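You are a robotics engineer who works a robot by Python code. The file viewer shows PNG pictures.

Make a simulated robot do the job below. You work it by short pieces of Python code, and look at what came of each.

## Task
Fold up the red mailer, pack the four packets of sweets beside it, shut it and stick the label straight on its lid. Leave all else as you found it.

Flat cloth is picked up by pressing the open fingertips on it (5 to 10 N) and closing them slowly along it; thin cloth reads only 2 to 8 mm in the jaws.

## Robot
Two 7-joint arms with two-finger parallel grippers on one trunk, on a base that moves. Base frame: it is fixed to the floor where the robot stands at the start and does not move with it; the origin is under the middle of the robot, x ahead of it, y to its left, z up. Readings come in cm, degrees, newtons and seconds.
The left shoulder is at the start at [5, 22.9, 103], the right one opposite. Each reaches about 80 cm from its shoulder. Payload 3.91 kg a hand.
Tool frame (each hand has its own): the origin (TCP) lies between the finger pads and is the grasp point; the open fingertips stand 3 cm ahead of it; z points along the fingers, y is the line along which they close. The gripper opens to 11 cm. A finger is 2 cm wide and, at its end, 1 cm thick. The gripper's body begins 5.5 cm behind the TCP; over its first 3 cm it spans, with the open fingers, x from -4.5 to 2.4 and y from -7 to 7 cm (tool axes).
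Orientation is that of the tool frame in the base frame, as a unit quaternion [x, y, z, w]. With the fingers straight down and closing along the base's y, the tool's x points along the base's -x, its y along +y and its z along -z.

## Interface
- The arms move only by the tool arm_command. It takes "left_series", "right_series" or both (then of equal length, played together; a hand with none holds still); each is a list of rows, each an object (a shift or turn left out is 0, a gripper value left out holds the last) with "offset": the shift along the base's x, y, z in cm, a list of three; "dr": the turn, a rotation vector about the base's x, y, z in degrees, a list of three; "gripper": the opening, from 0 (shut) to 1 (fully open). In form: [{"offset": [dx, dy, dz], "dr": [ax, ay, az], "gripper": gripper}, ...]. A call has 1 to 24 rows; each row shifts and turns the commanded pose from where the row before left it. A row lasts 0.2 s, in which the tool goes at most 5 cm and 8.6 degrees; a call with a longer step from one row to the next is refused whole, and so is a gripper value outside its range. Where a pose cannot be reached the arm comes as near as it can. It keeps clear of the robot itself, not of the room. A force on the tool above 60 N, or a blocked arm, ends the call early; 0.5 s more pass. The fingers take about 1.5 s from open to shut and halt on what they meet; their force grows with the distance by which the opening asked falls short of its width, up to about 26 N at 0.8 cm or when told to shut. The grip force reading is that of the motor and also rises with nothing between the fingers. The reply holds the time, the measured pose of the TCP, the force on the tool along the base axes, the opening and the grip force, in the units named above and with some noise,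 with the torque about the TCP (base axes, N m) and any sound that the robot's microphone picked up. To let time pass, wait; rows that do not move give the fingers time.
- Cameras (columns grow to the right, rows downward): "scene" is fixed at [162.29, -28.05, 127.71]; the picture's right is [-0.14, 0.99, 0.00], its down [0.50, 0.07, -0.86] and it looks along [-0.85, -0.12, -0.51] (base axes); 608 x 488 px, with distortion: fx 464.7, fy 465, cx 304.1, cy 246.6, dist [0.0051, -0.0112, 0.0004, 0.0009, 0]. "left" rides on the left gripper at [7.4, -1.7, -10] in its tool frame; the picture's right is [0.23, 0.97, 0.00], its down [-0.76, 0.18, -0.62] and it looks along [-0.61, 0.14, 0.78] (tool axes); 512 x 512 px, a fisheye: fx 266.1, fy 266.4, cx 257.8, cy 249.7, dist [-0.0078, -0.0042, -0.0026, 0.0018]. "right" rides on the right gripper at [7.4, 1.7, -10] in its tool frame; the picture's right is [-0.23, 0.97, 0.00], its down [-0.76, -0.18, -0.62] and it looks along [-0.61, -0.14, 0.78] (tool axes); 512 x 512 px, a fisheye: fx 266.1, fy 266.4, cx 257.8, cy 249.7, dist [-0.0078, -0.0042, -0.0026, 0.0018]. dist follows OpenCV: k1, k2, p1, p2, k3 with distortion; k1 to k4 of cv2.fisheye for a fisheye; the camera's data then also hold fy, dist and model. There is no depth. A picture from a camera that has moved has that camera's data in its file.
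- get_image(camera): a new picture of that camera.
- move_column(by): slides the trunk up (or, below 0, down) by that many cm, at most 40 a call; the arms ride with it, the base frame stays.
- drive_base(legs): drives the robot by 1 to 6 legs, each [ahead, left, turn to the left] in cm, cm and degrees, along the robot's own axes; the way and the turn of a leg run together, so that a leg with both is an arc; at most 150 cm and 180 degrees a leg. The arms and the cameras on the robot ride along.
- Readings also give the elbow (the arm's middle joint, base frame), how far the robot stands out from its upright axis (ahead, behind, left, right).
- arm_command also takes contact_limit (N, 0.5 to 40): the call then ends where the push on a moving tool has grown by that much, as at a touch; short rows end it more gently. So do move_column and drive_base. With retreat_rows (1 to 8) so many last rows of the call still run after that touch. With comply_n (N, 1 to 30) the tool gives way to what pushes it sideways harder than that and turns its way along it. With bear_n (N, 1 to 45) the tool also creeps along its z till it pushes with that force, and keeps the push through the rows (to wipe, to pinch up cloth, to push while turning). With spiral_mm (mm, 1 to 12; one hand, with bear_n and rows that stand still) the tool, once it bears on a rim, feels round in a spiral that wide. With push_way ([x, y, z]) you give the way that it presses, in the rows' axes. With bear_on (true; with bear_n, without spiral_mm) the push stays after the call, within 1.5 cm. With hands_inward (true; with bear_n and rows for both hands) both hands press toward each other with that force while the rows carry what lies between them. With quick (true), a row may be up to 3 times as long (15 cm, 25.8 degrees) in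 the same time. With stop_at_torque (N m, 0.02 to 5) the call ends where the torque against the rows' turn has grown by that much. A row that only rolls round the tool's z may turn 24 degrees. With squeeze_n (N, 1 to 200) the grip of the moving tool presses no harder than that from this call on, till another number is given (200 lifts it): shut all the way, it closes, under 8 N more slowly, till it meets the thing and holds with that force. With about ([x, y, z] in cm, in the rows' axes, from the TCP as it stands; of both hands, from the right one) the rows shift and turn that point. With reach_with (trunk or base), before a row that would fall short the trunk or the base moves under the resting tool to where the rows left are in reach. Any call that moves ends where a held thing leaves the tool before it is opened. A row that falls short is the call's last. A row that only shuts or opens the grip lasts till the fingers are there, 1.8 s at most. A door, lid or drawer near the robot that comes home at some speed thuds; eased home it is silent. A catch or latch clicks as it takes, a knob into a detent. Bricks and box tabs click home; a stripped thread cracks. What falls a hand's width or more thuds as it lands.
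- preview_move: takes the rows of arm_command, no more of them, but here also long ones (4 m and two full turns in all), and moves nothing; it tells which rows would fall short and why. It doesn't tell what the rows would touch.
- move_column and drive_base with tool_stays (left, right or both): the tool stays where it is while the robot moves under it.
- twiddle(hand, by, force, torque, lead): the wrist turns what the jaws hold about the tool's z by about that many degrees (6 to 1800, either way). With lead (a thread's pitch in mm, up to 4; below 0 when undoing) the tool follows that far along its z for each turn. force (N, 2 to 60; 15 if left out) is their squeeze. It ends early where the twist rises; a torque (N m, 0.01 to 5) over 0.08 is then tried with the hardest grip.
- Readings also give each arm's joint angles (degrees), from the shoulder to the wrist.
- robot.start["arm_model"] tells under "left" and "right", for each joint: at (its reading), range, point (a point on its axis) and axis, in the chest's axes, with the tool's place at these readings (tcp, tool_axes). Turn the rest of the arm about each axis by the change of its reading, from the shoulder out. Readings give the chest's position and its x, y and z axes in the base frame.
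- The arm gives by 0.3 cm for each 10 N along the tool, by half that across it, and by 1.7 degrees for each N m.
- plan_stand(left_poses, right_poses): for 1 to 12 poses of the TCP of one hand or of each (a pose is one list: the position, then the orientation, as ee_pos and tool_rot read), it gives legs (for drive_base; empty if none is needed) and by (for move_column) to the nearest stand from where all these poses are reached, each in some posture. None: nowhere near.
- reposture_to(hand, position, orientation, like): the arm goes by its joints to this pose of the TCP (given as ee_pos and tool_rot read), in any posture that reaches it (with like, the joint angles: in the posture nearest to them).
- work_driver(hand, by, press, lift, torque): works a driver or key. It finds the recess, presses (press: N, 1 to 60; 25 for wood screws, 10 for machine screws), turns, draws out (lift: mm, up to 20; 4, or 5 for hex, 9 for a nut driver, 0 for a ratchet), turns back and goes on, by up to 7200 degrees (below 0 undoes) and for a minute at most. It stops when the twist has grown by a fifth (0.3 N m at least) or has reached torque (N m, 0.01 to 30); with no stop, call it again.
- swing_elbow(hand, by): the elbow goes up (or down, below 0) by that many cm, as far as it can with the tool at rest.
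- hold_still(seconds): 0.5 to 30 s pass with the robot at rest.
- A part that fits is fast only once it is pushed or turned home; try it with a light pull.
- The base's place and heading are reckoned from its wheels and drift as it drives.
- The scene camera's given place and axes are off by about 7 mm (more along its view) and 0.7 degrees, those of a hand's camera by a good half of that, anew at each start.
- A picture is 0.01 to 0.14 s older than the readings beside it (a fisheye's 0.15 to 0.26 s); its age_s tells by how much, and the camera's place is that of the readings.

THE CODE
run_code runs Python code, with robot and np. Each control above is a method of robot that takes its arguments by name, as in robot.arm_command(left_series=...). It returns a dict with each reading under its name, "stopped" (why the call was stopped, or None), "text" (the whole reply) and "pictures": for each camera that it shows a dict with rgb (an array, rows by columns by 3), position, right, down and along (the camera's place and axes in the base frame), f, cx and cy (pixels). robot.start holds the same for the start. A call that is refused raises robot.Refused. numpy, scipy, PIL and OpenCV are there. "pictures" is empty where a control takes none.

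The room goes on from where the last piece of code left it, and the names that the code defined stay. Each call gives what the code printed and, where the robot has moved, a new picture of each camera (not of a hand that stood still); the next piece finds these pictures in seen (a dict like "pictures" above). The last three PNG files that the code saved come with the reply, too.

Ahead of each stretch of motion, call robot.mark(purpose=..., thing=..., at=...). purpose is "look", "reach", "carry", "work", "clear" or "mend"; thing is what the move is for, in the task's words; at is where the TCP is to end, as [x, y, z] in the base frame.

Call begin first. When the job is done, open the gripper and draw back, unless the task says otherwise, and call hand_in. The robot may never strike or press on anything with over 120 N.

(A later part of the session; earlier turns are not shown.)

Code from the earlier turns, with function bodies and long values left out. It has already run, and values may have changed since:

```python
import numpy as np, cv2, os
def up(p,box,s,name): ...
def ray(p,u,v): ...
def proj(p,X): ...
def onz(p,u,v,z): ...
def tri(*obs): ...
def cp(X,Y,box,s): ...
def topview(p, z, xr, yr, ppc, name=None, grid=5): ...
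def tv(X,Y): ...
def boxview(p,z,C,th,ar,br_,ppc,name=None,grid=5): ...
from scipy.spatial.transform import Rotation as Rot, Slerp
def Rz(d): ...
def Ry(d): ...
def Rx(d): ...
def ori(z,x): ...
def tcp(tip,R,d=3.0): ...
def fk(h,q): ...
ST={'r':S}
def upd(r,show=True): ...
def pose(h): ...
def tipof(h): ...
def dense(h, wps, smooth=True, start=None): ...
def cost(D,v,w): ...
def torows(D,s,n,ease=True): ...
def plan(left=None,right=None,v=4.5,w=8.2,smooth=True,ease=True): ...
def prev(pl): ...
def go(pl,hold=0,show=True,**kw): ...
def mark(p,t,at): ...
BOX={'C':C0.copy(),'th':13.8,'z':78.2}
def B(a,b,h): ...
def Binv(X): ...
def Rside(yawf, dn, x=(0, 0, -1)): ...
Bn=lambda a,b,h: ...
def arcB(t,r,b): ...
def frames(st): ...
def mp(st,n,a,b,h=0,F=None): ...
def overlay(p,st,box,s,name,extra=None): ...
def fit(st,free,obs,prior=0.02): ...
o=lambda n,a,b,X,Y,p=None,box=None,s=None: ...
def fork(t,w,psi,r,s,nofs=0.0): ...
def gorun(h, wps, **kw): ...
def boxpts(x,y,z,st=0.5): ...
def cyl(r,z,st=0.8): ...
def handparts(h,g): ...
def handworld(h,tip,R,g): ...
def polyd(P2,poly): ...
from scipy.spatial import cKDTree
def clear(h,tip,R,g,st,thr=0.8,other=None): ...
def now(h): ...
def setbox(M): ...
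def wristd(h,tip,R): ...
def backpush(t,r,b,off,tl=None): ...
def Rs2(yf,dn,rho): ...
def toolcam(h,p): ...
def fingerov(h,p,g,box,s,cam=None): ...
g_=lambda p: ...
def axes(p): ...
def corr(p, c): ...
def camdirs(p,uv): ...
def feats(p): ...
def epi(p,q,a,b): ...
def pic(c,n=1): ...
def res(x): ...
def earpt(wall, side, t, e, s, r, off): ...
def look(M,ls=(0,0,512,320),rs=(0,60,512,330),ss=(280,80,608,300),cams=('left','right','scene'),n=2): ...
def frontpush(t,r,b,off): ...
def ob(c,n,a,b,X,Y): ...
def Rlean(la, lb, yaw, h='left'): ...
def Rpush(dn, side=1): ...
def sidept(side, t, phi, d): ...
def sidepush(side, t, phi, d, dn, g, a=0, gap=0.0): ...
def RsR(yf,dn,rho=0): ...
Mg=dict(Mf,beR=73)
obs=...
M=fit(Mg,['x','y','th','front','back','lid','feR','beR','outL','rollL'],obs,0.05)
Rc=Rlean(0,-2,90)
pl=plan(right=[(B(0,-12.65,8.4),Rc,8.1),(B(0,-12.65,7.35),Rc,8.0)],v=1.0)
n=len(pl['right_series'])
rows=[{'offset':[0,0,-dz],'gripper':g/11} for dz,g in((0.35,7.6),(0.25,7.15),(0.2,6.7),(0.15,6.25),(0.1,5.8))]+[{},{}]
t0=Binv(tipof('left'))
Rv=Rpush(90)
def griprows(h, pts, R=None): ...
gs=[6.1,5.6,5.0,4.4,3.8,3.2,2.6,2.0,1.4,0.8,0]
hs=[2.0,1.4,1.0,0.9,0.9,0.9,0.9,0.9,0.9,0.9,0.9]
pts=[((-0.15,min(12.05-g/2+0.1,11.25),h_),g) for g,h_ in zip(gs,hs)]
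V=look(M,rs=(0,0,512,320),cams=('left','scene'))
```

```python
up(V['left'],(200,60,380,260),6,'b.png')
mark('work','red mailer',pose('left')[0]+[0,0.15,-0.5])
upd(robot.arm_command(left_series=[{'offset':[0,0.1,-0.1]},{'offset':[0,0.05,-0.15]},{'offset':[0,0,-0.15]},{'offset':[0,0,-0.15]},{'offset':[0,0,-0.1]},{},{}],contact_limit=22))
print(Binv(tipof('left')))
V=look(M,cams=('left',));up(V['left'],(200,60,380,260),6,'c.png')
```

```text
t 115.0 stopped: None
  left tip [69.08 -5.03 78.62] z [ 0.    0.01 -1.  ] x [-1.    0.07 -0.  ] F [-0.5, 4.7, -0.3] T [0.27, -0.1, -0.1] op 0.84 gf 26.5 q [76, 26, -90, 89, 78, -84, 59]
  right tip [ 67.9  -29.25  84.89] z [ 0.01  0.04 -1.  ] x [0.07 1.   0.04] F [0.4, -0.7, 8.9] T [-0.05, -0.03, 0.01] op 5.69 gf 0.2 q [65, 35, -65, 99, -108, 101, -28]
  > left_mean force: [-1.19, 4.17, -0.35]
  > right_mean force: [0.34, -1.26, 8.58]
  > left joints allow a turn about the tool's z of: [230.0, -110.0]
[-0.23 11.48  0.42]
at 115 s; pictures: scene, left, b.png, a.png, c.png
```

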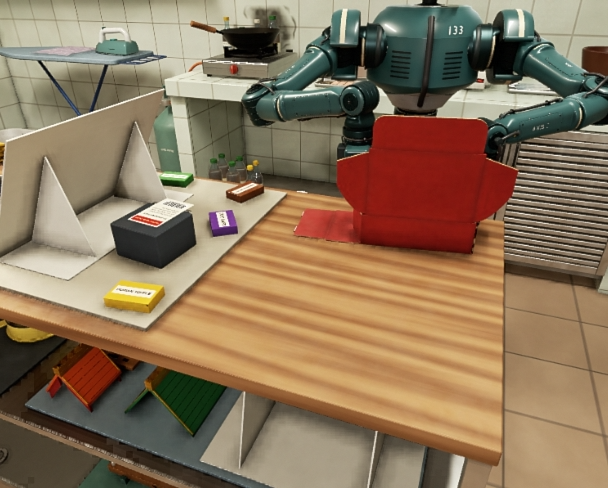

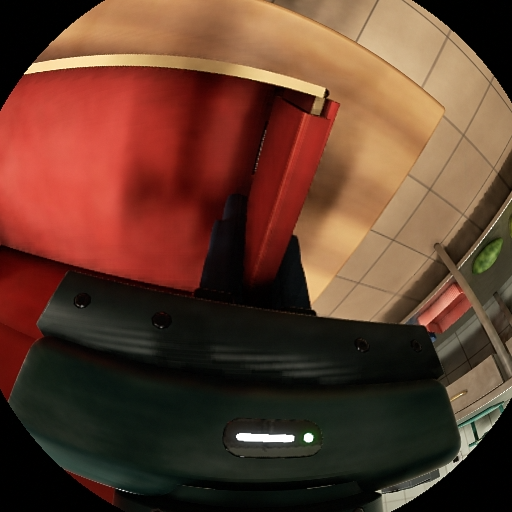

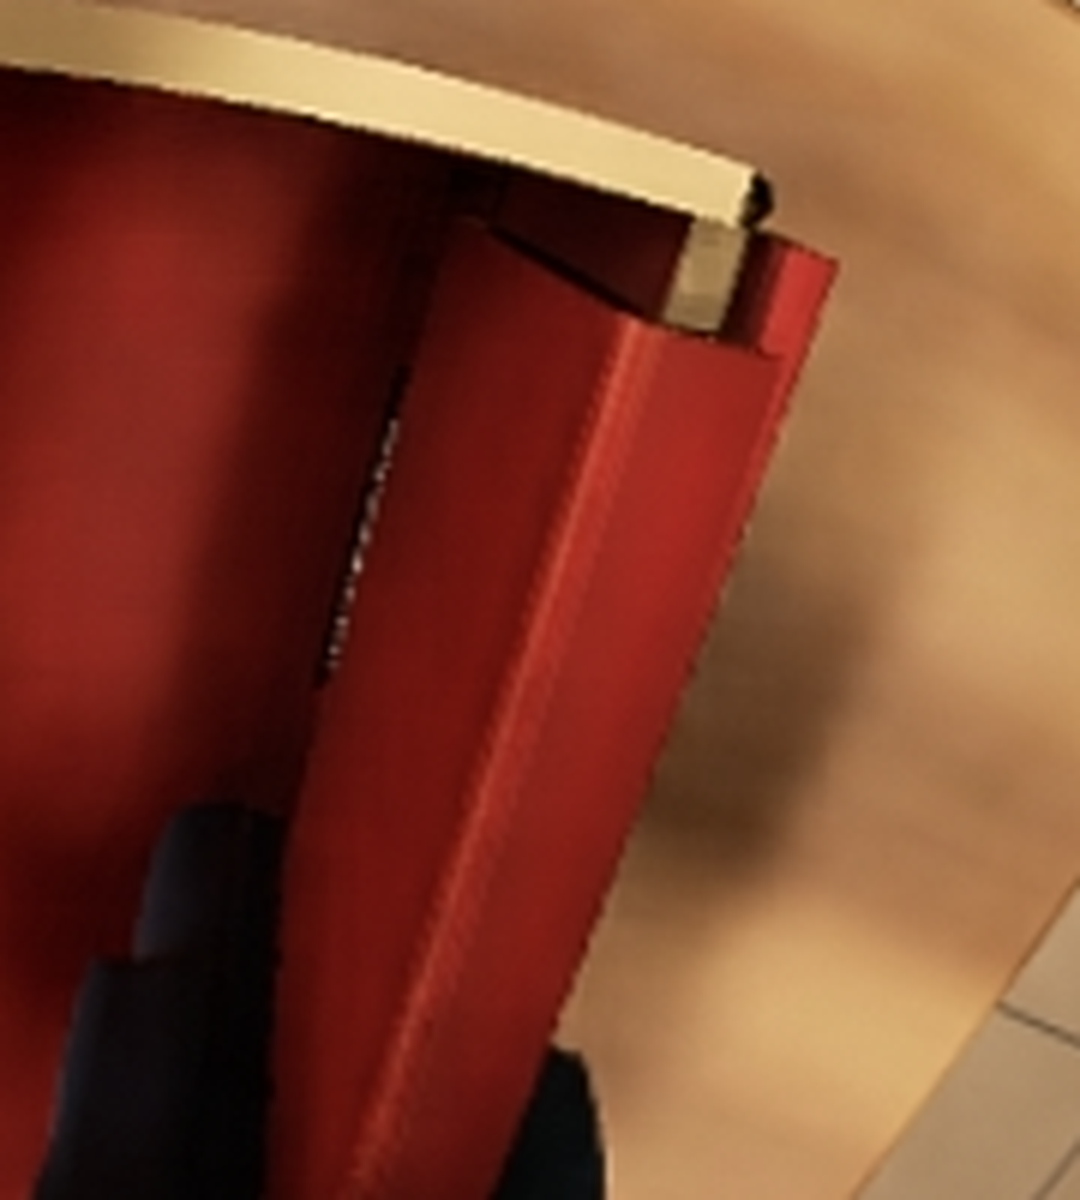

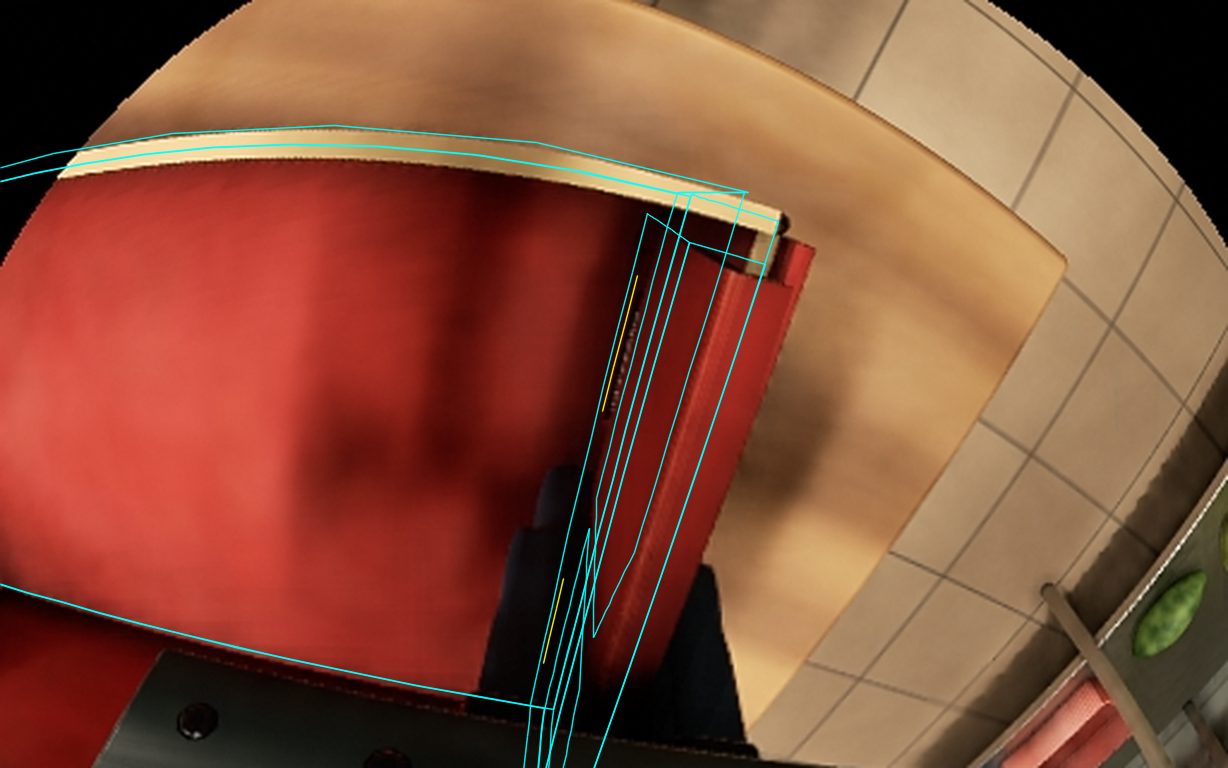

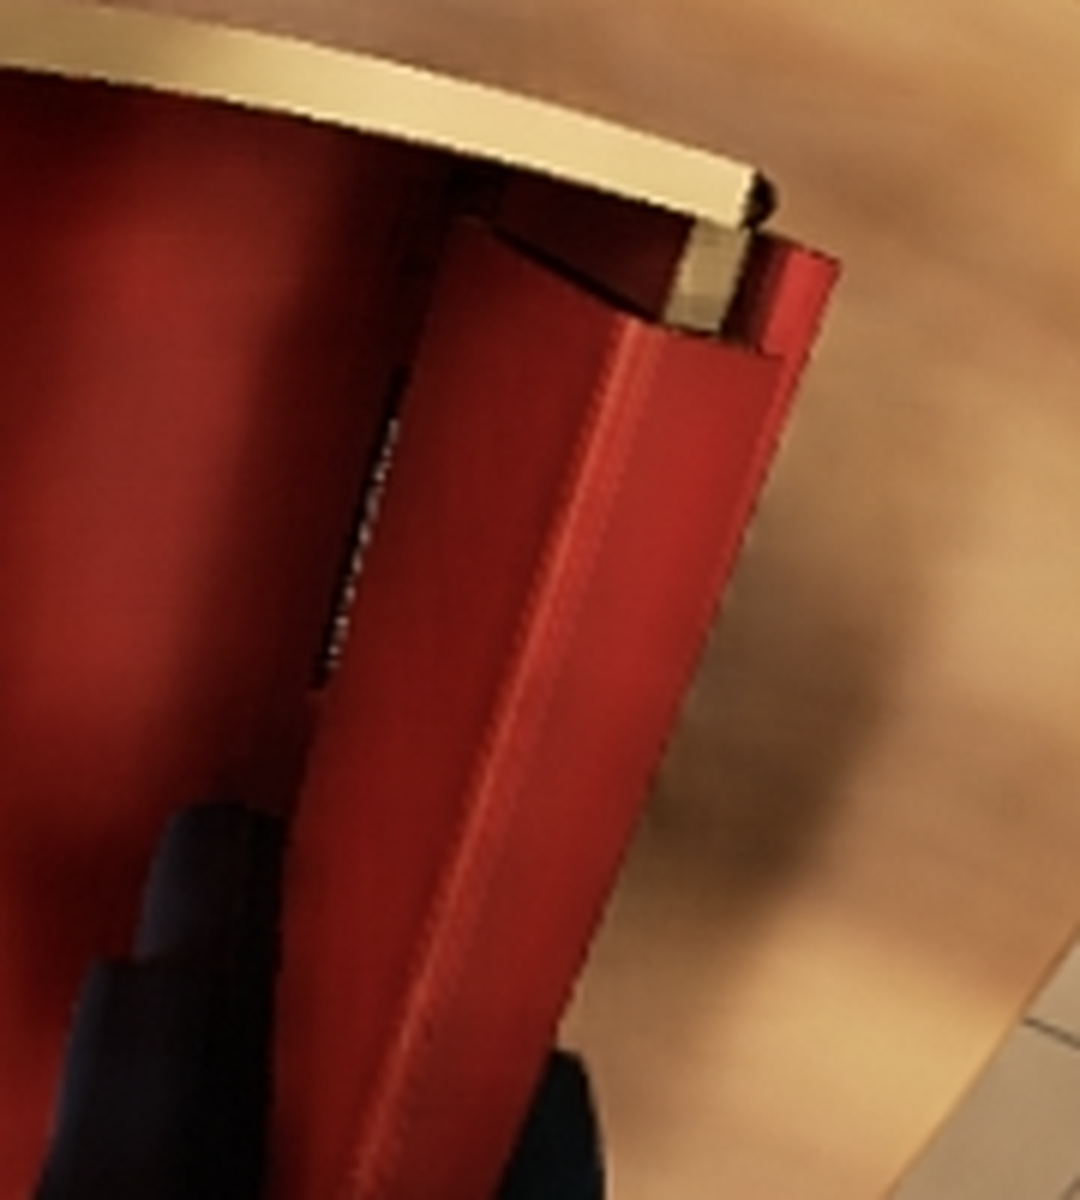

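```python
r=upd(robot.arm_command(left_series=[{'offset':[0,0.05,-0.15]} for i in range(3)]+[{'offset':[0,0,-0.15]} for i in range(4)]+[{},{}],contact_limit=20))
print(r['text'][-300:])
print(Binv(tipof('left')))
V=look(M,cams=('left',));up(V['left'],(200,60,380,260),6,'c.png')
```

```text
t 117.0 stopped: None
  left tip [69.3  -5.01 78.43] z [ 0.  0. -1.] x [-1.    0.07  0.  ] F [-3.1, 4.9, 17.1] T [0.14, 0.02, -0.06] op 0.84 gf 26.1 q [76, 26, -91, 88, 78, -83, 59]
  right tip [ 67.9  -29.25  84.9 ] z [ 0.01  0.04 -1.  ] x [0.07 1.   0.04] F [2.2, -0.3, 7.1] T [-0.01, 0.0, 0.05] op 5.71 gf 0.0 q [65, 35, -65, 99, -108, 100, -28]
  > left_mean force: [-3.49, 3.94, 16.64]
  > right_mean force: [2.64, -0.53, 7.73]
  > left joints allow a turn about the tool's z of: [230.0, -130.0]
nts allow a turn about the tool's z of: [230.0, -130.0]
trunk travel left (down, up): [-33.3, 17.0]
robot x, y, heading: [21.16, -14.47, 0.3]
stands out: [52.7, 29.5, 41.0, 46.3]
chest position: [21.0, -14.63, 111.34]
chest axes: [[1.0, 0.0027, 0.002], [-0.0027, 1.0, -0.0002], [-0.002, 0.0002, 1.0]]
[-0.01 11.52  0.23]
at 117 s; pictures: scene, a.png, c.png
```

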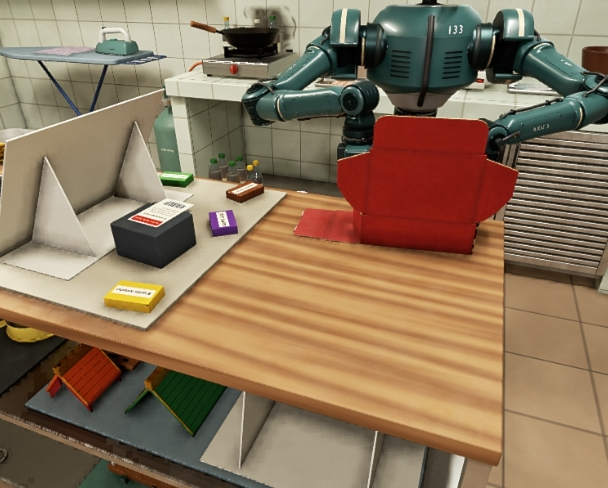

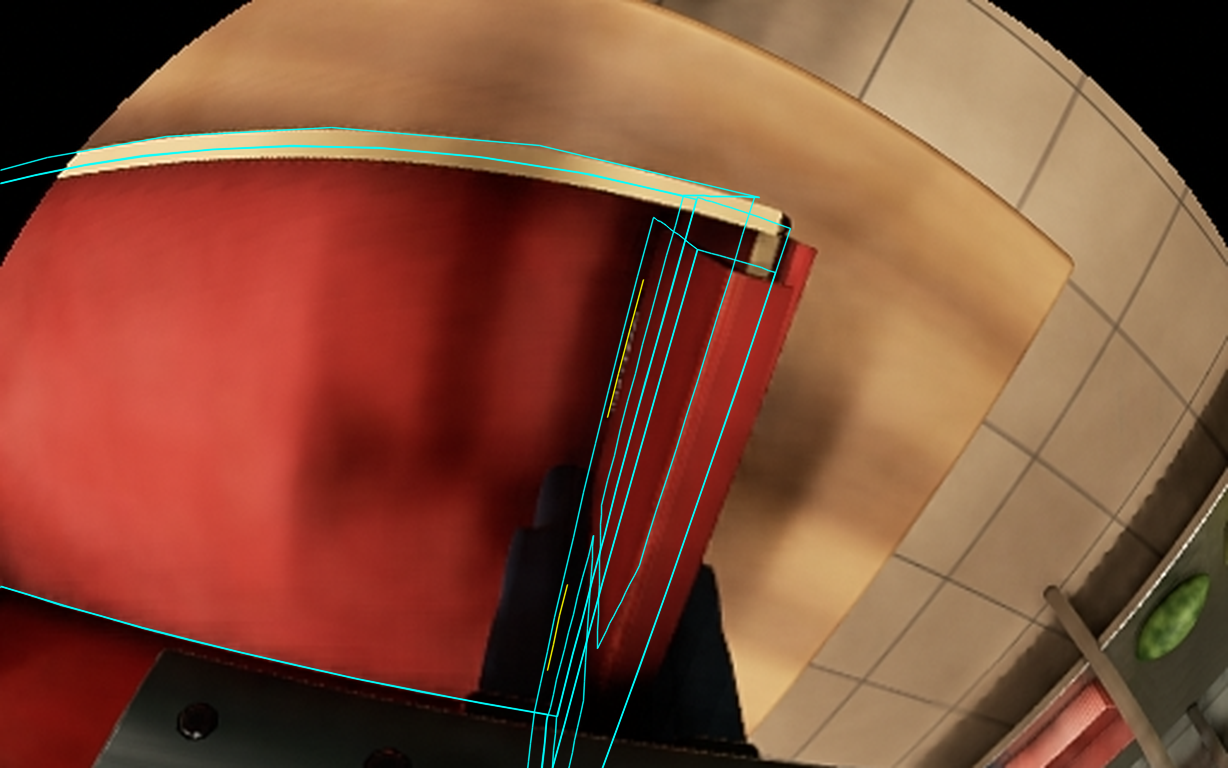

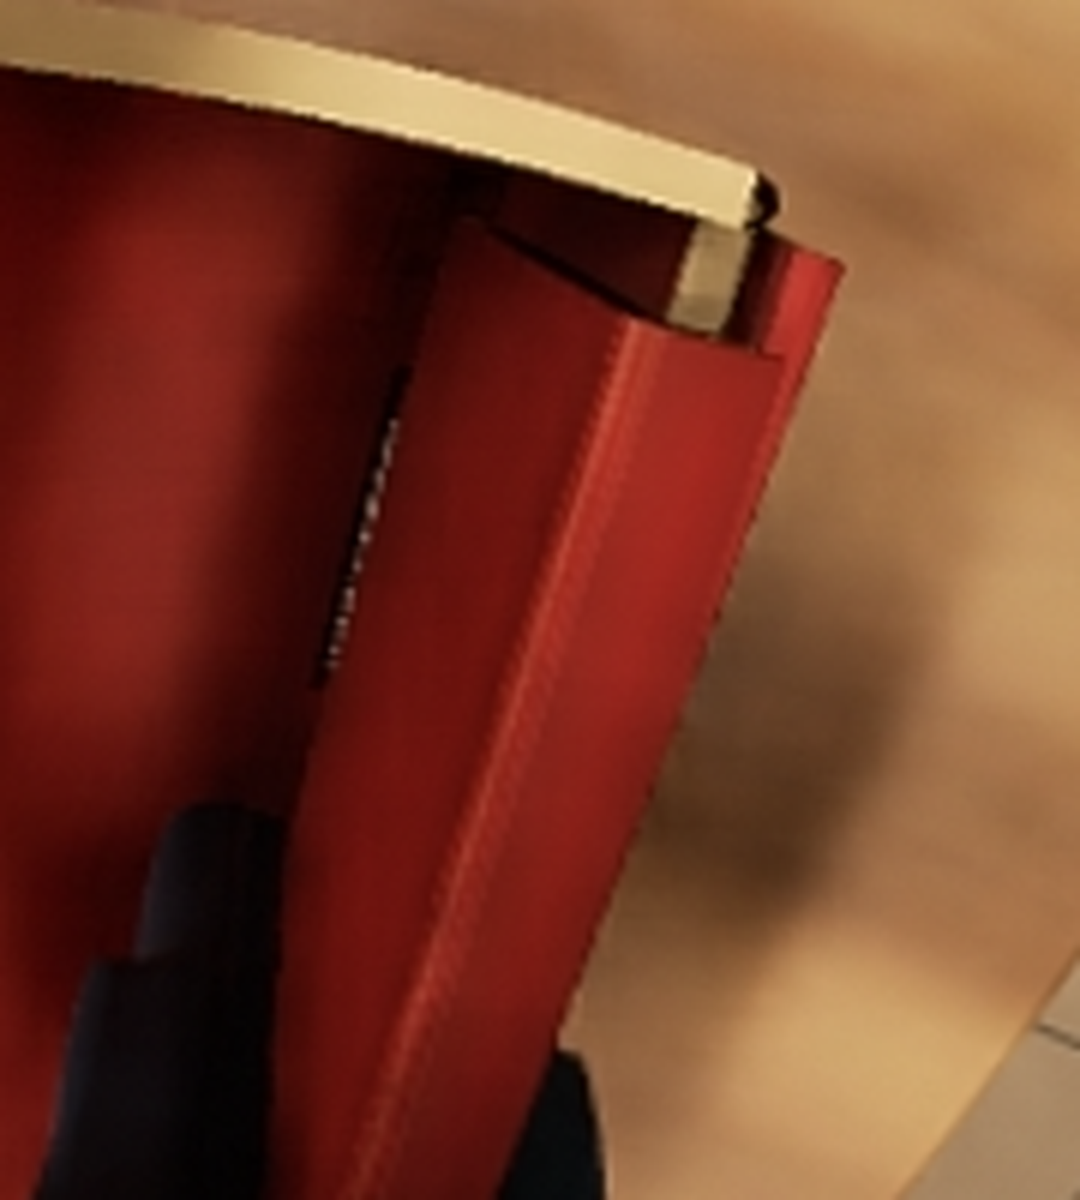

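```python
M.update(y=M['y']+0.25);setbox(M)
LW=np.concatenate(list(handworld(*now('left')).values()));LT=cKDTree(LW)
def tipfor(contact,R,g=0):
    # tip centre so that the lowest corner of the shut fingers lies on the contact point
    C=np.array([[sx*.95,sy*(g/2+1),0] for sx in(1,-1) for sy in(1,-1)]);W=R.apply(C);lo=W[:,2].min();k=W[:,2]<lo+0.25
    return np.array(contact)-np.r_[W[k,:2].mean(0),lo]
best=[]
for yf in (20,35,50,60,70):
  for dn in (12,20,28,36):
    for rho in (0,45,90):
        y=np.radians(yf);d=np.radians(dn);z=np.array([np.cos(d)*np.sin(y),np.cos(d)*np.cos(y),-np.sin(d)])
        R=Rz(BOX['th'])*ori(z,[0,0,-1])*Rz(rho)
        tip=tipfor(B(-5.4,10.5,7.55),R)
        W=handworld('right',tip,R,0);ds={k:LT.query(v)[0].min() for k,v in W.items()}
        cl=[c for c in clear('right',tip,R,0,M,thr=0.3) if c[0]!='f']
        best.append((round(min(ds['body'],ds['cam'],ds['wrist']),1),round(min(ds['f+'],ds['f-']),1),yf,dn,rho,wristd('right',tip,R),cl,np.round(R.apply([1,0,0]),1)))
for b in sorted(best,key=lambda x:-x[0])[:22]: print(b)
```

```text
(np.float64(3.5), np.float64(1.9), 20, 12, 0, 37.6, [], array([-0.1, -0.2, -1. ]))
(np.float64(2.9), np.float64(1.5), 20, 12, 90, 37.6, ['body/front 0.0'], array([-0.9,  0.4, -0. ]))
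(np.float64(2.8), np.float64(0.9), 20, 12, 45, 37.5, ['body/front 0.0'], array([-0.7,  0.1, -0.7]))
(np.float64(2.7), np.float64(1.4), 20, 20, 0, 36.8, [], array([-0.1, -0.3, -0.9]))
(np.float64(2.7), np.float64(1.8), 35, 12, 0, 35.2, [], array([-0.1, -0.2, -1. ]))
(np.float64(2.2), np.float64(1.6), 50, 12, 0, 34.7, [], array([-0.2, -0.1, -1. ]))
(np.float64(2.2), np.float64(1.6), 70, 12, 0, 37.2, [], array([-0.2, -0.1, -1. ]))
(np.float64(2.1), np.float64(1.6), 60, 12, 0, 35.6, [], array([-0.2, -0.1, -1. ]))
(np.float64(2.1), np.float64(0.5), 70, 12, 45, 37.1, [], array([-0.3,  0.6, -0.7]))
(np.float64(1.9), np.float64(0.8), 20, 20, 90, 36.8, ['body/front 0.0'], array([-0.9,  0.4,  0. ]))
(np.float64(1.9), np.float64(0.8), 35, 12, 45, 35.1, ['body/front 0.0'], array([-0.6,  0.3, -0.7]))
(np.float64(1.9), np.float64(1.3), 35, 12, 90, 35.2, [], array([-0.8,  0.6,  0. ]))
(np.float64(1.8), np.float64(0.4), 60, 12, 45, 35.4, [], array([-0.4,  0.6, -0.7]))
(np.float64(1.7), np.float64(0.3), 20, 20, 45, 36.7, ['body/front 0.3'], array([-0.7,  0.1, -0.7]))
(np.float64(1.7), np.float64(0.6), 20, 28, 0, 36.5, [], array([-0.2, -0.4, -0.9]))
(np.float64(1.7), np.float64(1.0), 35, 20, 0, 34.5, [], array([-0.2, -0.3, -0.9]))
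(np.float64(1.7), np.float64(0.5), 50, 12, 45, 34.6, [], array([-0.5,  0.5, -0.7]))
(np.float64(1.5), np.float64(1.0), 50, 12, 90, 34.7, [], array([-0.6,  0.8, -0. ]))
(np.float64(1.5), np.float64(1.0), 70, 12, 90, 37.2, [], array([-0.3,  1. , -0. ]))
(np.float64(1.4), np.float64(1.0), 60, 12, 90, 35.5, [], array([-0.4,  0.9, -0. ]))
(np.float64(1.2), np.float64(0.1), 70, 20, 45, 36.3, [], array([-0.4,  0.6, -0.7]))
(np.float64(1.1), np.float64(0.2), 20, 28, 90, 36.5, ['body/front 0.2'], array([-0.9,  0.4, -0. ]))
at 117 s; pictures: none, as the robot has not moved
```

```python
def Rpt(yf,dn,rho):
    y=np.radians(yf);d=np.radians(dn);z=np.array([np.cos(d)*np.sin(y),np.cos(d)*np.cos(y),-np.sin(d)])
    return Rz(BOX['th'])*ori(z,[0,0,-1])*Rz(rho)
best=[]
for yf in (0,10,20,30):
  for dn in (15,20,25,30):
    for rho in (135,160,180,200):
        R=Rpt(yf,dn,rho);tip=tipfor(B(-5.4,10.7,7.55),R)
        W=handworld('right',tip,R,0);ds={k:LT.query(v)[0].min() for k,v in W.items()}
        cl=[c for c in clear('right',tip,R,0,M,thr=0.5) if c[0]!='f']
        if not cl: best.append((float(round(min(ds['body'],ds['cam'],ds['wrist']),1)),float(round(min(ds['f+'],ds['f-']),1)),yf,dn,rho))
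best=sorted(best,key=lambda x:-x[0]);print(best[:10])
for _,_,yf,dn,rho in best[:3]+[(0,0,55,12,0),(0,0,35,14,0)]:
    R=Rpt(yf,dn,rho);tip=tipfor(B(-5.4,10.7,7.55),R);z=R.apply([0,0,1])
    print(yf,dn,rho);prev(plan(right=[(B(0,-12.7,11),None),(tip-12*z+[0,0,1],R),(tip+[0,0,0.8],R),(tip-[0,0,0.6],R)]))
```

```text
[(2.7, 0.7, 20, 15, 135), (2.6, 1.0, 20, 15, 200), (2.5, 1.6, 30, 15, 180), (2.3, 0.2, 30, 20, 135), (2.2, 1.1, 10, 15, 160), (2.2, 1.1, 30, 20, 160), (2.1, 0.3, 20, 20, 135), (2.0, 1.3, 0, 15, 180), (2.0, 0.5, 20, 20, 200), (2.0, 1.1, 30, 20, 180)]
20 15 135
rows 15 | every row is in reach
20 15 200
rows 15 | every row is in reach
30 15 180
rows 15 | every row is in reach
55 12 0
rows 22 | right hand would fall short: row 14, 15, 16, 17, 18 (row 14: the arm would meet the robot's body; short by 1.0 cm and 5.0 degrees; another posture of the arm reaches the last pose; with reach_with the robot looks for a place from which the rows are in reach)
35 14 0
rows 24 | right hand would fall short: row 12, 13, 14, 15, 16, 17, 18, 19, 20 (row 12: joint 4 at its end (1 is at the shoulder); short by 0.7 cm and 4.0 degrees; another posture of the arm reaches the last pose; with reach_with the robot looks for a place from which the rows are in reach)
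at 117 s; pictures: scene
```

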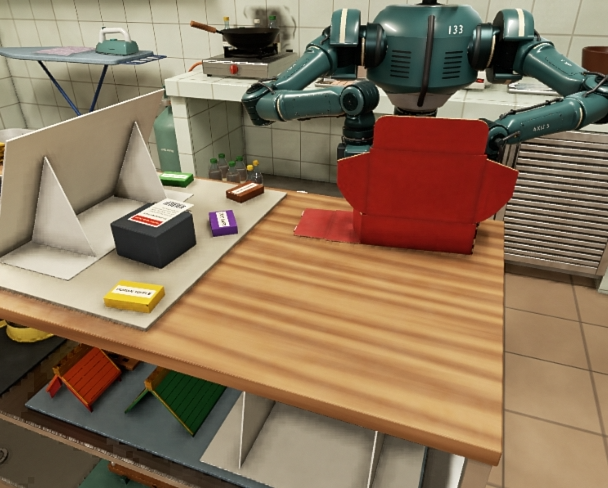

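```python
Rp=Rpt(29,16,180);tipP=tipfor(B(-5.4,10.7,7.55),Rp);zP=Rp.apply([0,0,1])
Rm=Slerp([0,1],Rot.concatenate([pose('right')[1],Rp]))
rw=[(B(0,-12.4,9.5),Rm(0.05),5.0),(B(-3,-6,11.8),Rm(0.45),1.5),(tipP-6.5*zP+[0,0,1.2],Rm(0.9),0),(tipP-2.5*zP+[0,0,1.0],Rp,0)]
D=dense('right',rw)
for k in range(60,600,60): 
    tp=D[0][k]+D[1][k].apply([0,0,3]);print(Binv(tp),clear('right',tp,D[1][k],D[2][k],M,other=now('left')))
pl=plan(right=rw,v=3,w=8);prev(pl)
mark('reach','red mailer',tcp(tipP,Rp))
if 'every row' in robot.preview_move(**pl)['text']:
    go(pl)
    V=look(M,rs=(100,60,420,300),cams=('right','left'));up(V['right'],(130,80,400,280),4.5,'c.png')
```

```text
[ -0.12 -12.     9.91] []
[ -0.7  -10.62  10.86] []
[-1.51 -8.98 11.46] []
[-2.45 -7.14 11.76] []
[-3.44 -5.14 11.8 ] []
[-4.84 -2.84 11.77] []
[-6.37 -0.28 11.71] []
[-7.66  2.51 11.61] []
[-8.3   5.46 11.46] ['hands 1.5']
rows 12 | every row is in reach
t 120.7 stopped: None
  left tip [69.31 -5.02 78.43] z [ 0.  0. -1.] x [-1.    0.07  0.  ] F [-3.7, 4.2, 16.9] T [0.18, 0.02, -0.07] op 0.85 gf 25.5 q [76, 26, -91, 88, 78, -83, 59]
  right tip [62.65 -6.78 87.85] z [ 0.52  0.81 -0.28] x [0.15 0.24 0.96] F [-0.3, 0.2, 0.2] T [0.0, -0.01, -0.03] op 0.02 gf 21.0 q [20, 26, -52, 122, -154, 37, 8]
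  > right joints allow a turn about the tool's z of: [90.0, -200.0]
at 121 s; pictures: scene, right, a.png, b.png, c.png
```

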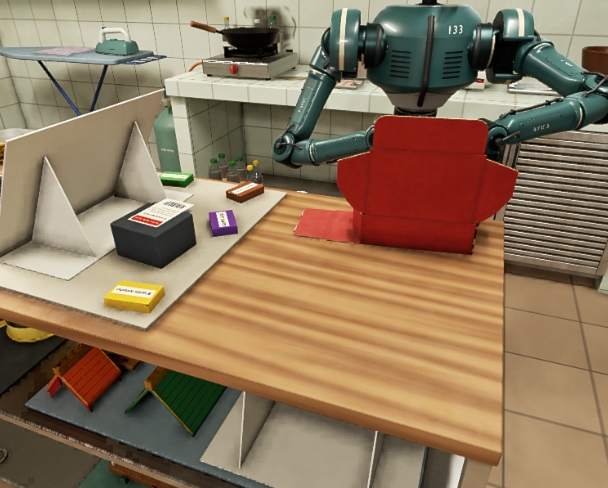

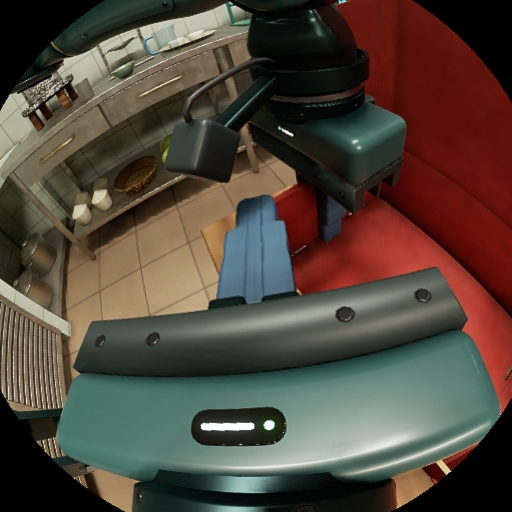

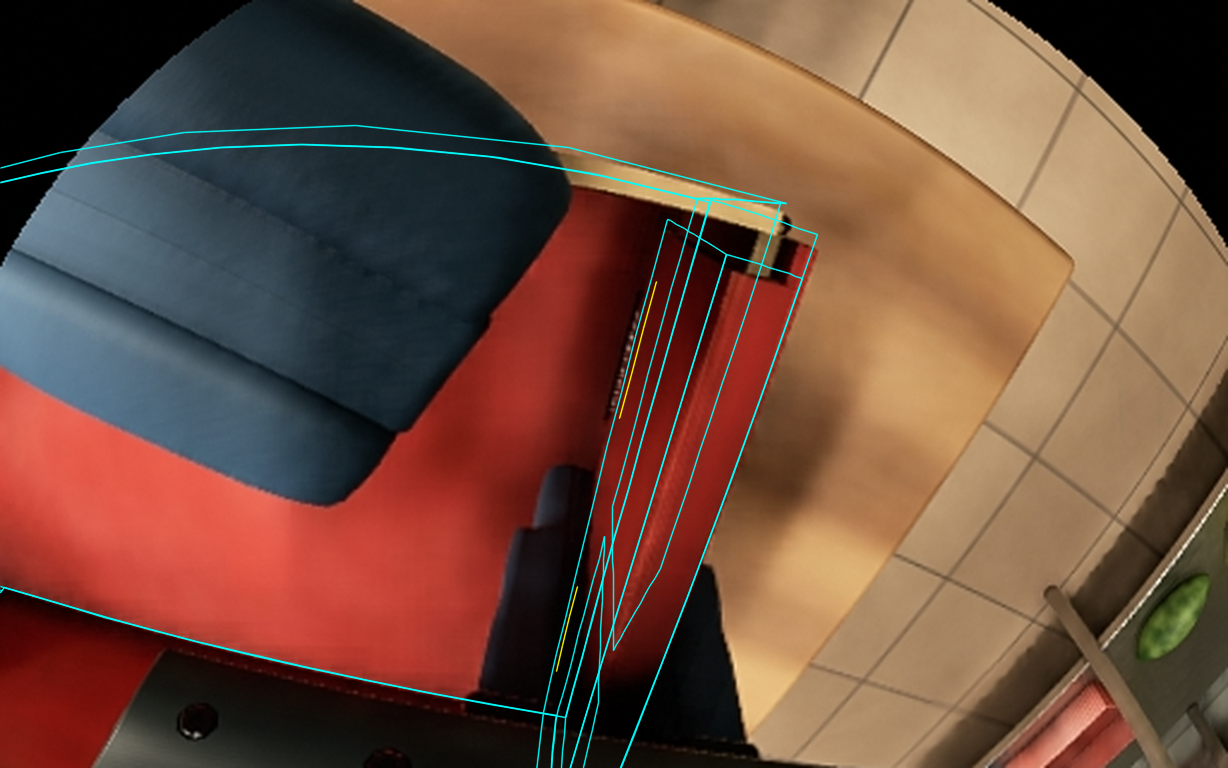

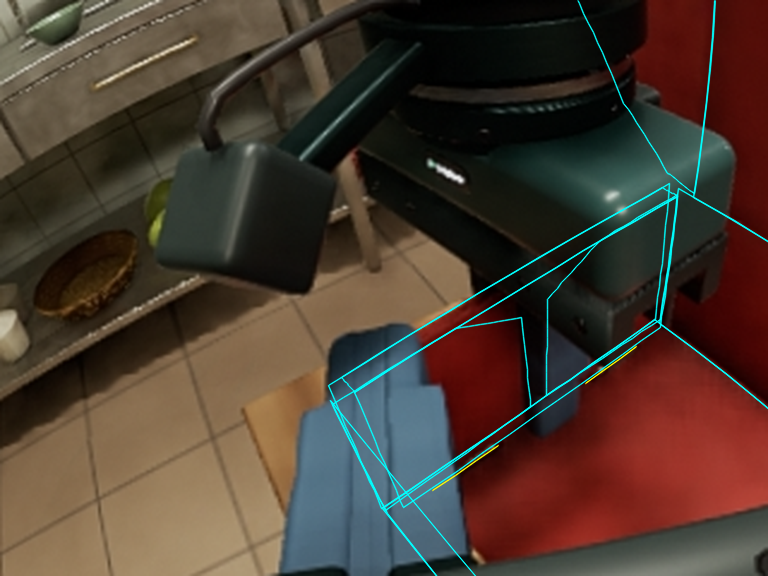

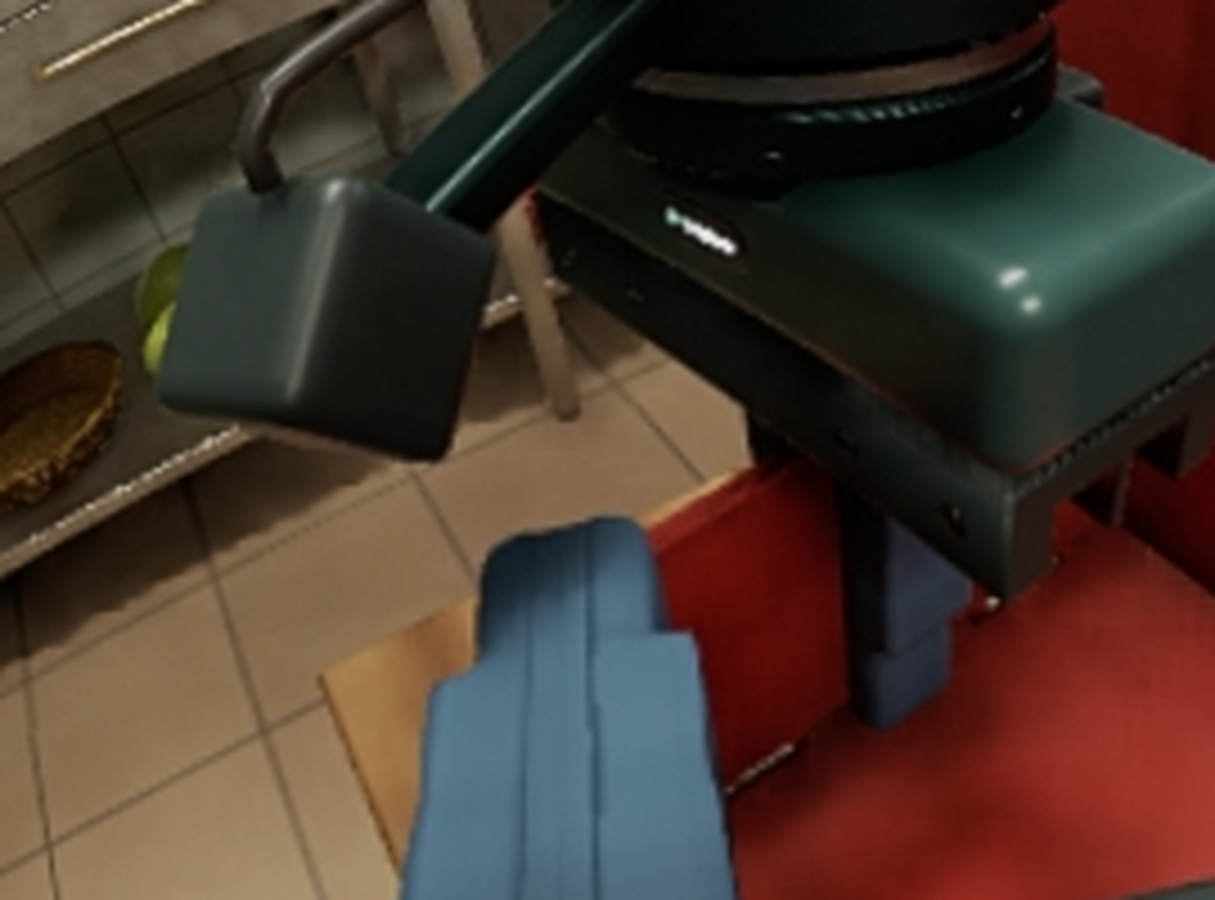

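```python
tipP=tipfor(B(-5.4,10.95,7.55),Rp)
mark('work','red mailer',tcp(tipP,Rp))
pl=plan(right=[(tipP+[0,0,0.6],Rp)],v=1.2);go(pl,show=False)
upd(robot.arm_command(left_series=[{'gripper':0},{},{}],squeeze_n=5))
r=go(plan(right=[(tipP-[0,0,1.3],Rp)],v=0.18,ease=False),contact_limit=22)
print(Binv(tipof('right')),Binv(tipP))
V=look(M,rs=(100,60,420,300),cams=('right','left'));up(V['right'],(200,130,400,280),6,'c.png')
```

```text
t 122.3 stopped: None
  left tip [69.36 -5.   78.24] z [ 0. -0. -1.] x [-1.    0.07 -0.  ] F [-1.0, 4.3, 14.2] T [0.08, 0.13, -0.03] op 0.9 gf 6.8 q [76, 27, -91, 88, 78, -83, 59]
  right tip [63.92 -4.82 87.24] z [ 0.52  0.81 -0.27] x [0.15 0.23 0.96] F [-0.2, 0.0, -0.1] T [-0.03, 0.02, 0.0] op 0.02 gf 20.3 q [22, 22, -53, 117, -155, 36, 7]
  > left_mean force: [-2.05, 4.08, 14.3]
  > right_mean force: [-0.11, -0.15, 0.17]
  > left joints allow a turn about the tool's z of: [230.0, -130.0]
t 124.7 stopped: None
  left tip [69.36 -4.99 78.24] z [ 0. -0. -1.] x [-1.    0.07 -0.  ] F [0.7, 5.2, 12.3] T [-0.03, 0.12, -0.09] op 0.9 gf 6.3 q [76, 27, -91, 88, 78, -82, 58]
  right tip [64.   -4.82 86.33] z [ 0.52  0.82 -0.25] x [0.14 0.21 0.97] F [-2.2, -4.2, 14.9] T [0.31, -0.15, 0.01] op 0.02 gf 21.1 q [21, 22, -53, 115, -154, 32, 6]
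  > right joints allow a turn about the tool's z of: [80.0, -190.0]
[-5.29 11.12  8.13] [-5.27 11.18  8.46]
at 126 s; pictures: scene, right, a.png, b.png, c.png
```

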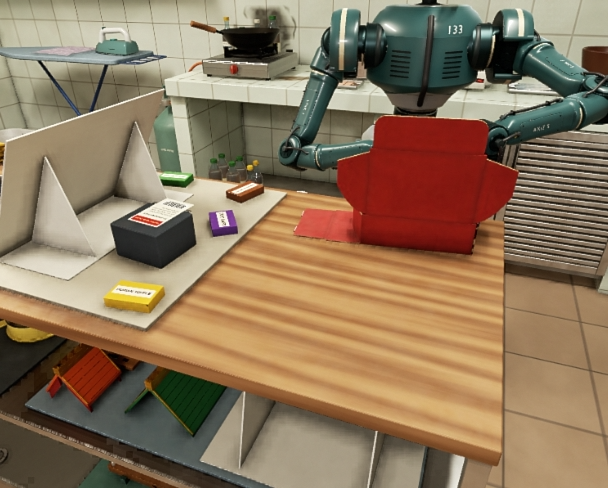

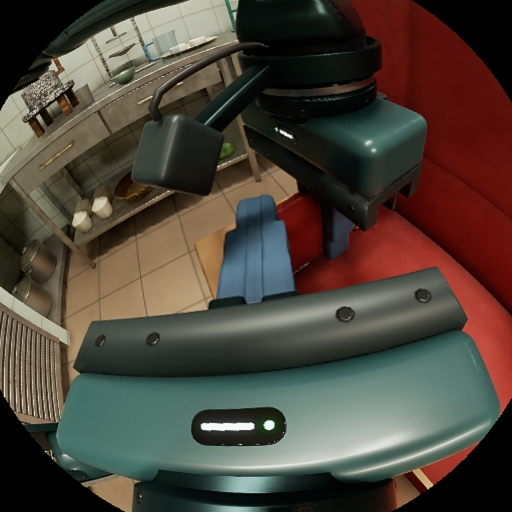

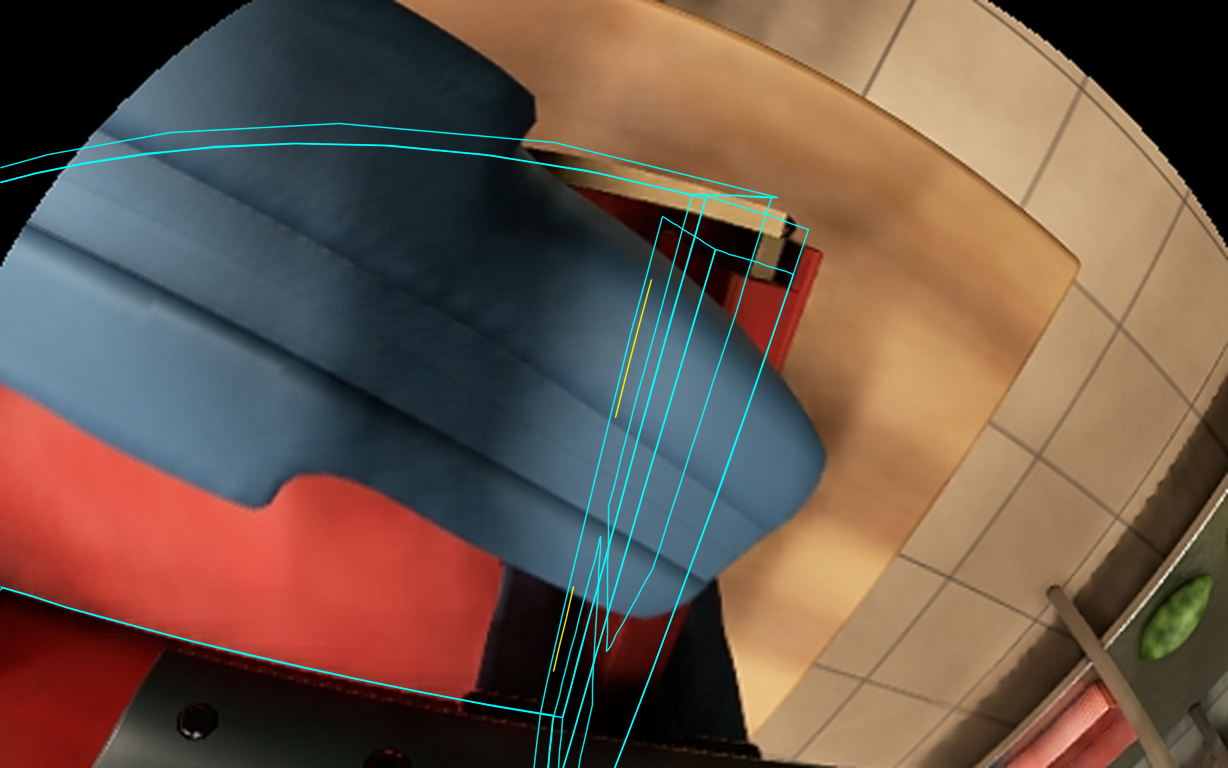

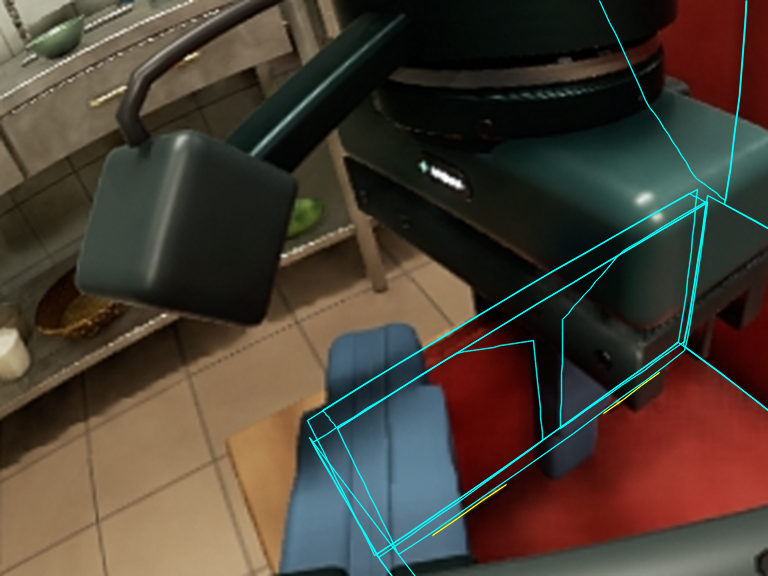

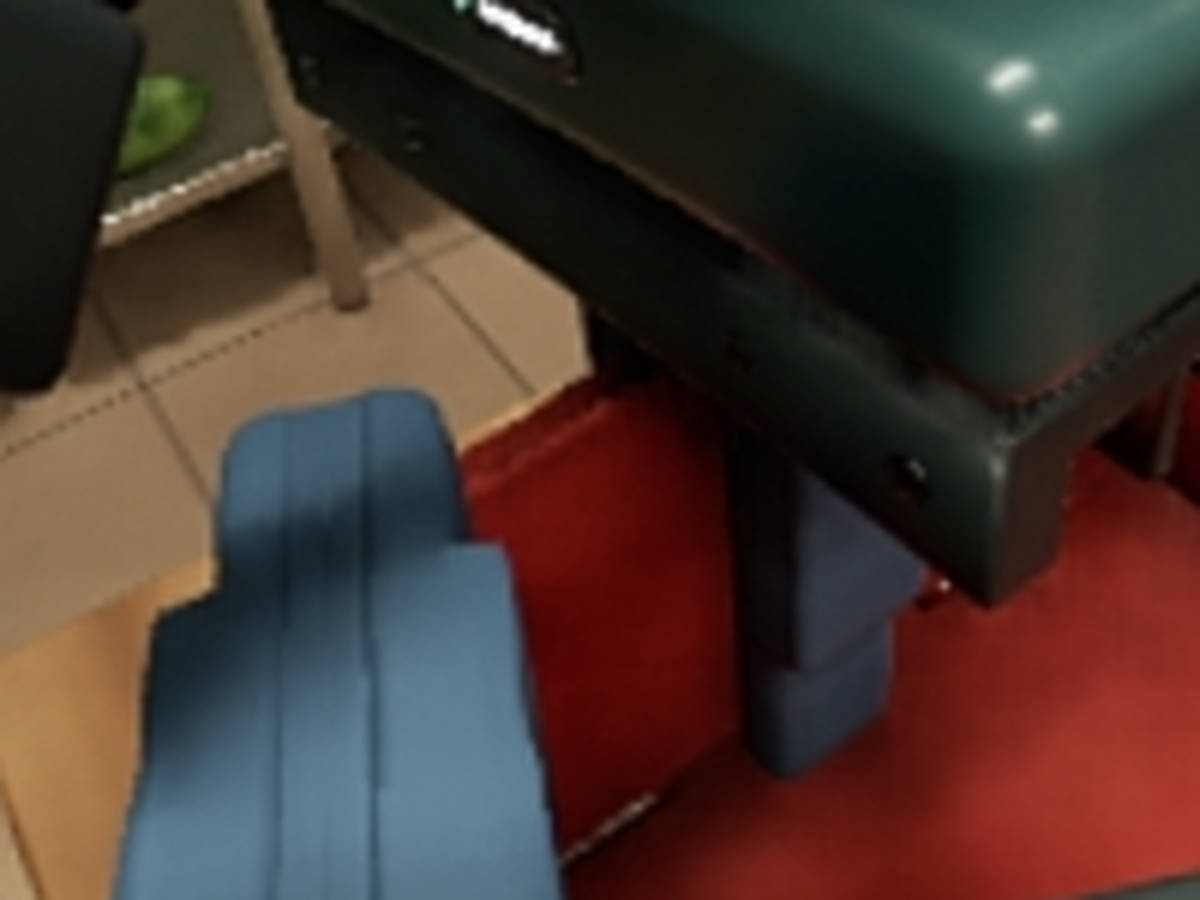

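```python
print(r['text']);print(list(r.keys()))
pr=pic('right',6);up(g_(pr),(280,215,380,290),12,'a.png')
```

```text
time_s: 124.7
left_ee_pos: [69.35, -4.98, 81.24]
left_tool_rot: [0.033, 0.999, -0.001, 0.001]
left_force: [0.7, 5.2, 12.3]
left_ft_torque: [-0.03, 0.12, -0.09]
left_opening: 0.9
left_finger_force: 6.3
left_joint angles: [76.3, 26.6, -91.0, 88.2, 77.9, -82.4, 58.5]
left_elbow: [53.8, 20.48, 104.17]
right_ee_pos: [62.45, -7.28, 87.08]
right_tool_rot: [0.693, 0.381, 0.536, -0.296]
right_force: [-2.2, -4.2, 14.9]
right_ft_torque: [0.31, -0.15, 0.01]
right_opening: 0.02
right_finger_force: 21.1
right_joint angles: [20.7, 22.3, -53.1, 115.3, -154.3, 32.4, 5.9]
right_elbow: [37.7, -48.04, 84.47]
right joints allow a turn about the tool's z of: [80.0, -190.0]
trunk travel left (down, up): [-33.3, 17.0]
robot x, y, heading: [21.16, -14.48, 0.2]
stands out: [52.7, 29.5, 41.0, 40.0]
chest position: [20.98, -14.72, 111.25]
chest axes: [[1.0, 0.0026, 0.0023], [-0.0026, 1.0, 0.0004], [-0.0023, -0.0004, 1.0]]
['stopped', 'text', 'time_s', 'left_ee_pos', 'left_tool_rot', 'left_force', 'left_ft_torque', 'left_opening', 'left_finger_force', 'left_joint angles', 'left_elbow', 'right_ee_pos', 'right_tool_rot', 'right_force', 'right_ft_torque', 'right_opening', 'right_finger_force', 'right_joint angles', 'right_elbow', "right joints allow a turn about the tool's z of", 'trunk travel left (down, up)', 'robot x, y, heading', 'stands out', 'chest position', 'chest axes', 'pictures']
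at 126 s; pictures: a.png
```

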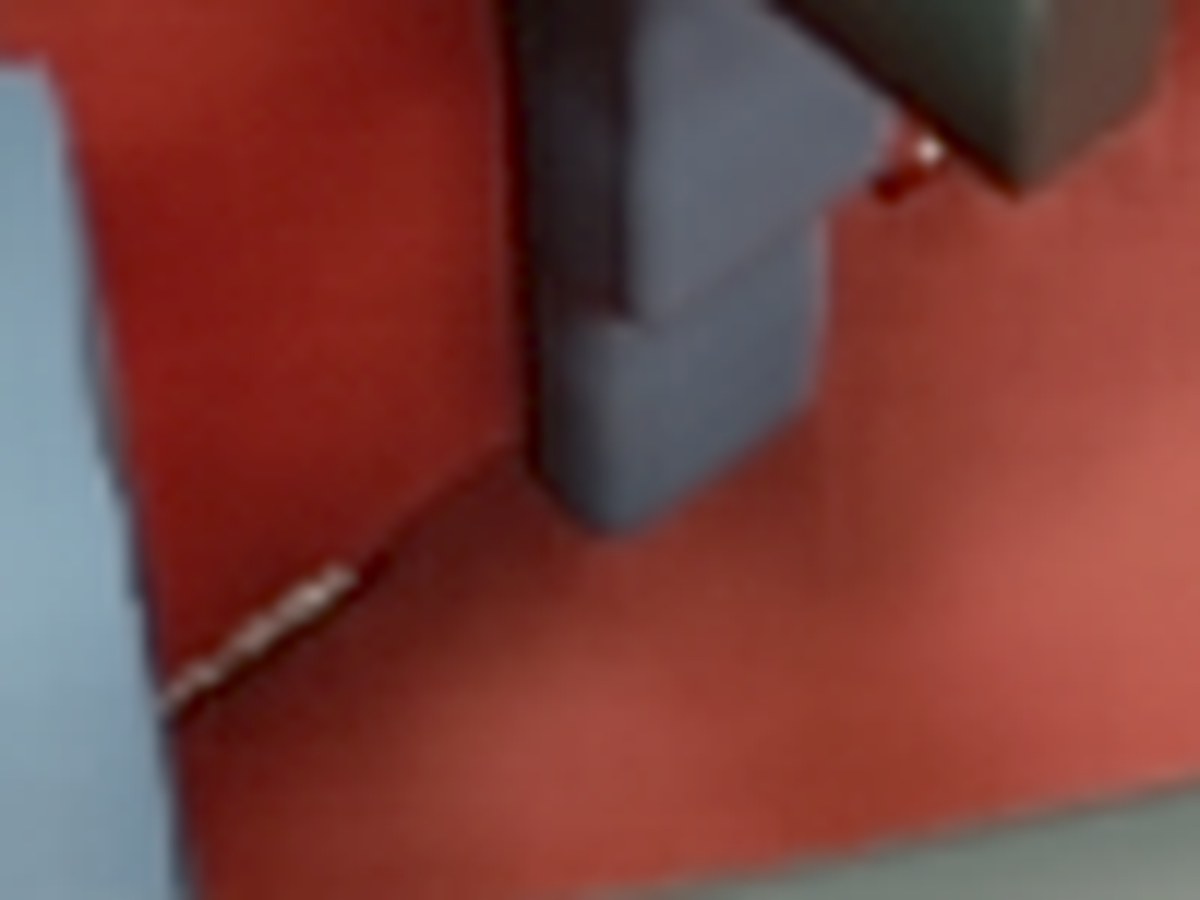

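```python
mark('work','red mailer',pose('right')[0]-[0,0,0.3])
upd(robot.arm_command(left_series=[{'gripper':0},{}],squeeze_n=3),False)
print([l for l in ST['r']['text'].split('\n') if 'sound' in l or 'hear' in l])
r=upd(robot.arm_command(right_series=[{'offset':[0,0,-0.15]} for i in range(8)]+[{},{}],contact_limit=18))
print(Binv(tipof('right')))
pr=pic('right',4);up(g_(pr),(280,215,380,290),12,'a.png')
pl_=pic('left',3);up(pl_,(200,60,380,260),5,'b.png')
```

```text
[]
t 128.3 stopped: None
  left tip [69.37 -4.97 78.23] z [ 0.01 -0.   -1.  ] x [-1.    0.07 -0.01] F [0.3, 5.1, 12.4] T [-0.11, 0.06, -0.08] op 0.95 gf 3.6 q [76, 27, -91, 88, 78, -82, 58]
  right tip [63.92 -4.97 86.22] z [ 0.52  0.82 -0.22] x [0.12 0.19 0.98] F [-3.0, -4.9, 29.2] T [0.61, -0.3, 0.01] op 0.02 gf 20.4 q [19, 22, -52, 114, -153, 30, 3]
  > left_mean force: [1.14, 5.22, 11.81]
  > right_mean force: [-3.28, -5.81, 29.12]
  > right joints allow a turn about the tool's z of: [80.0, -190.0]
  > heard: click, click
[-5.36 10.97  8.02]
at 129 s; pictures: scene, a.png, b.png
```

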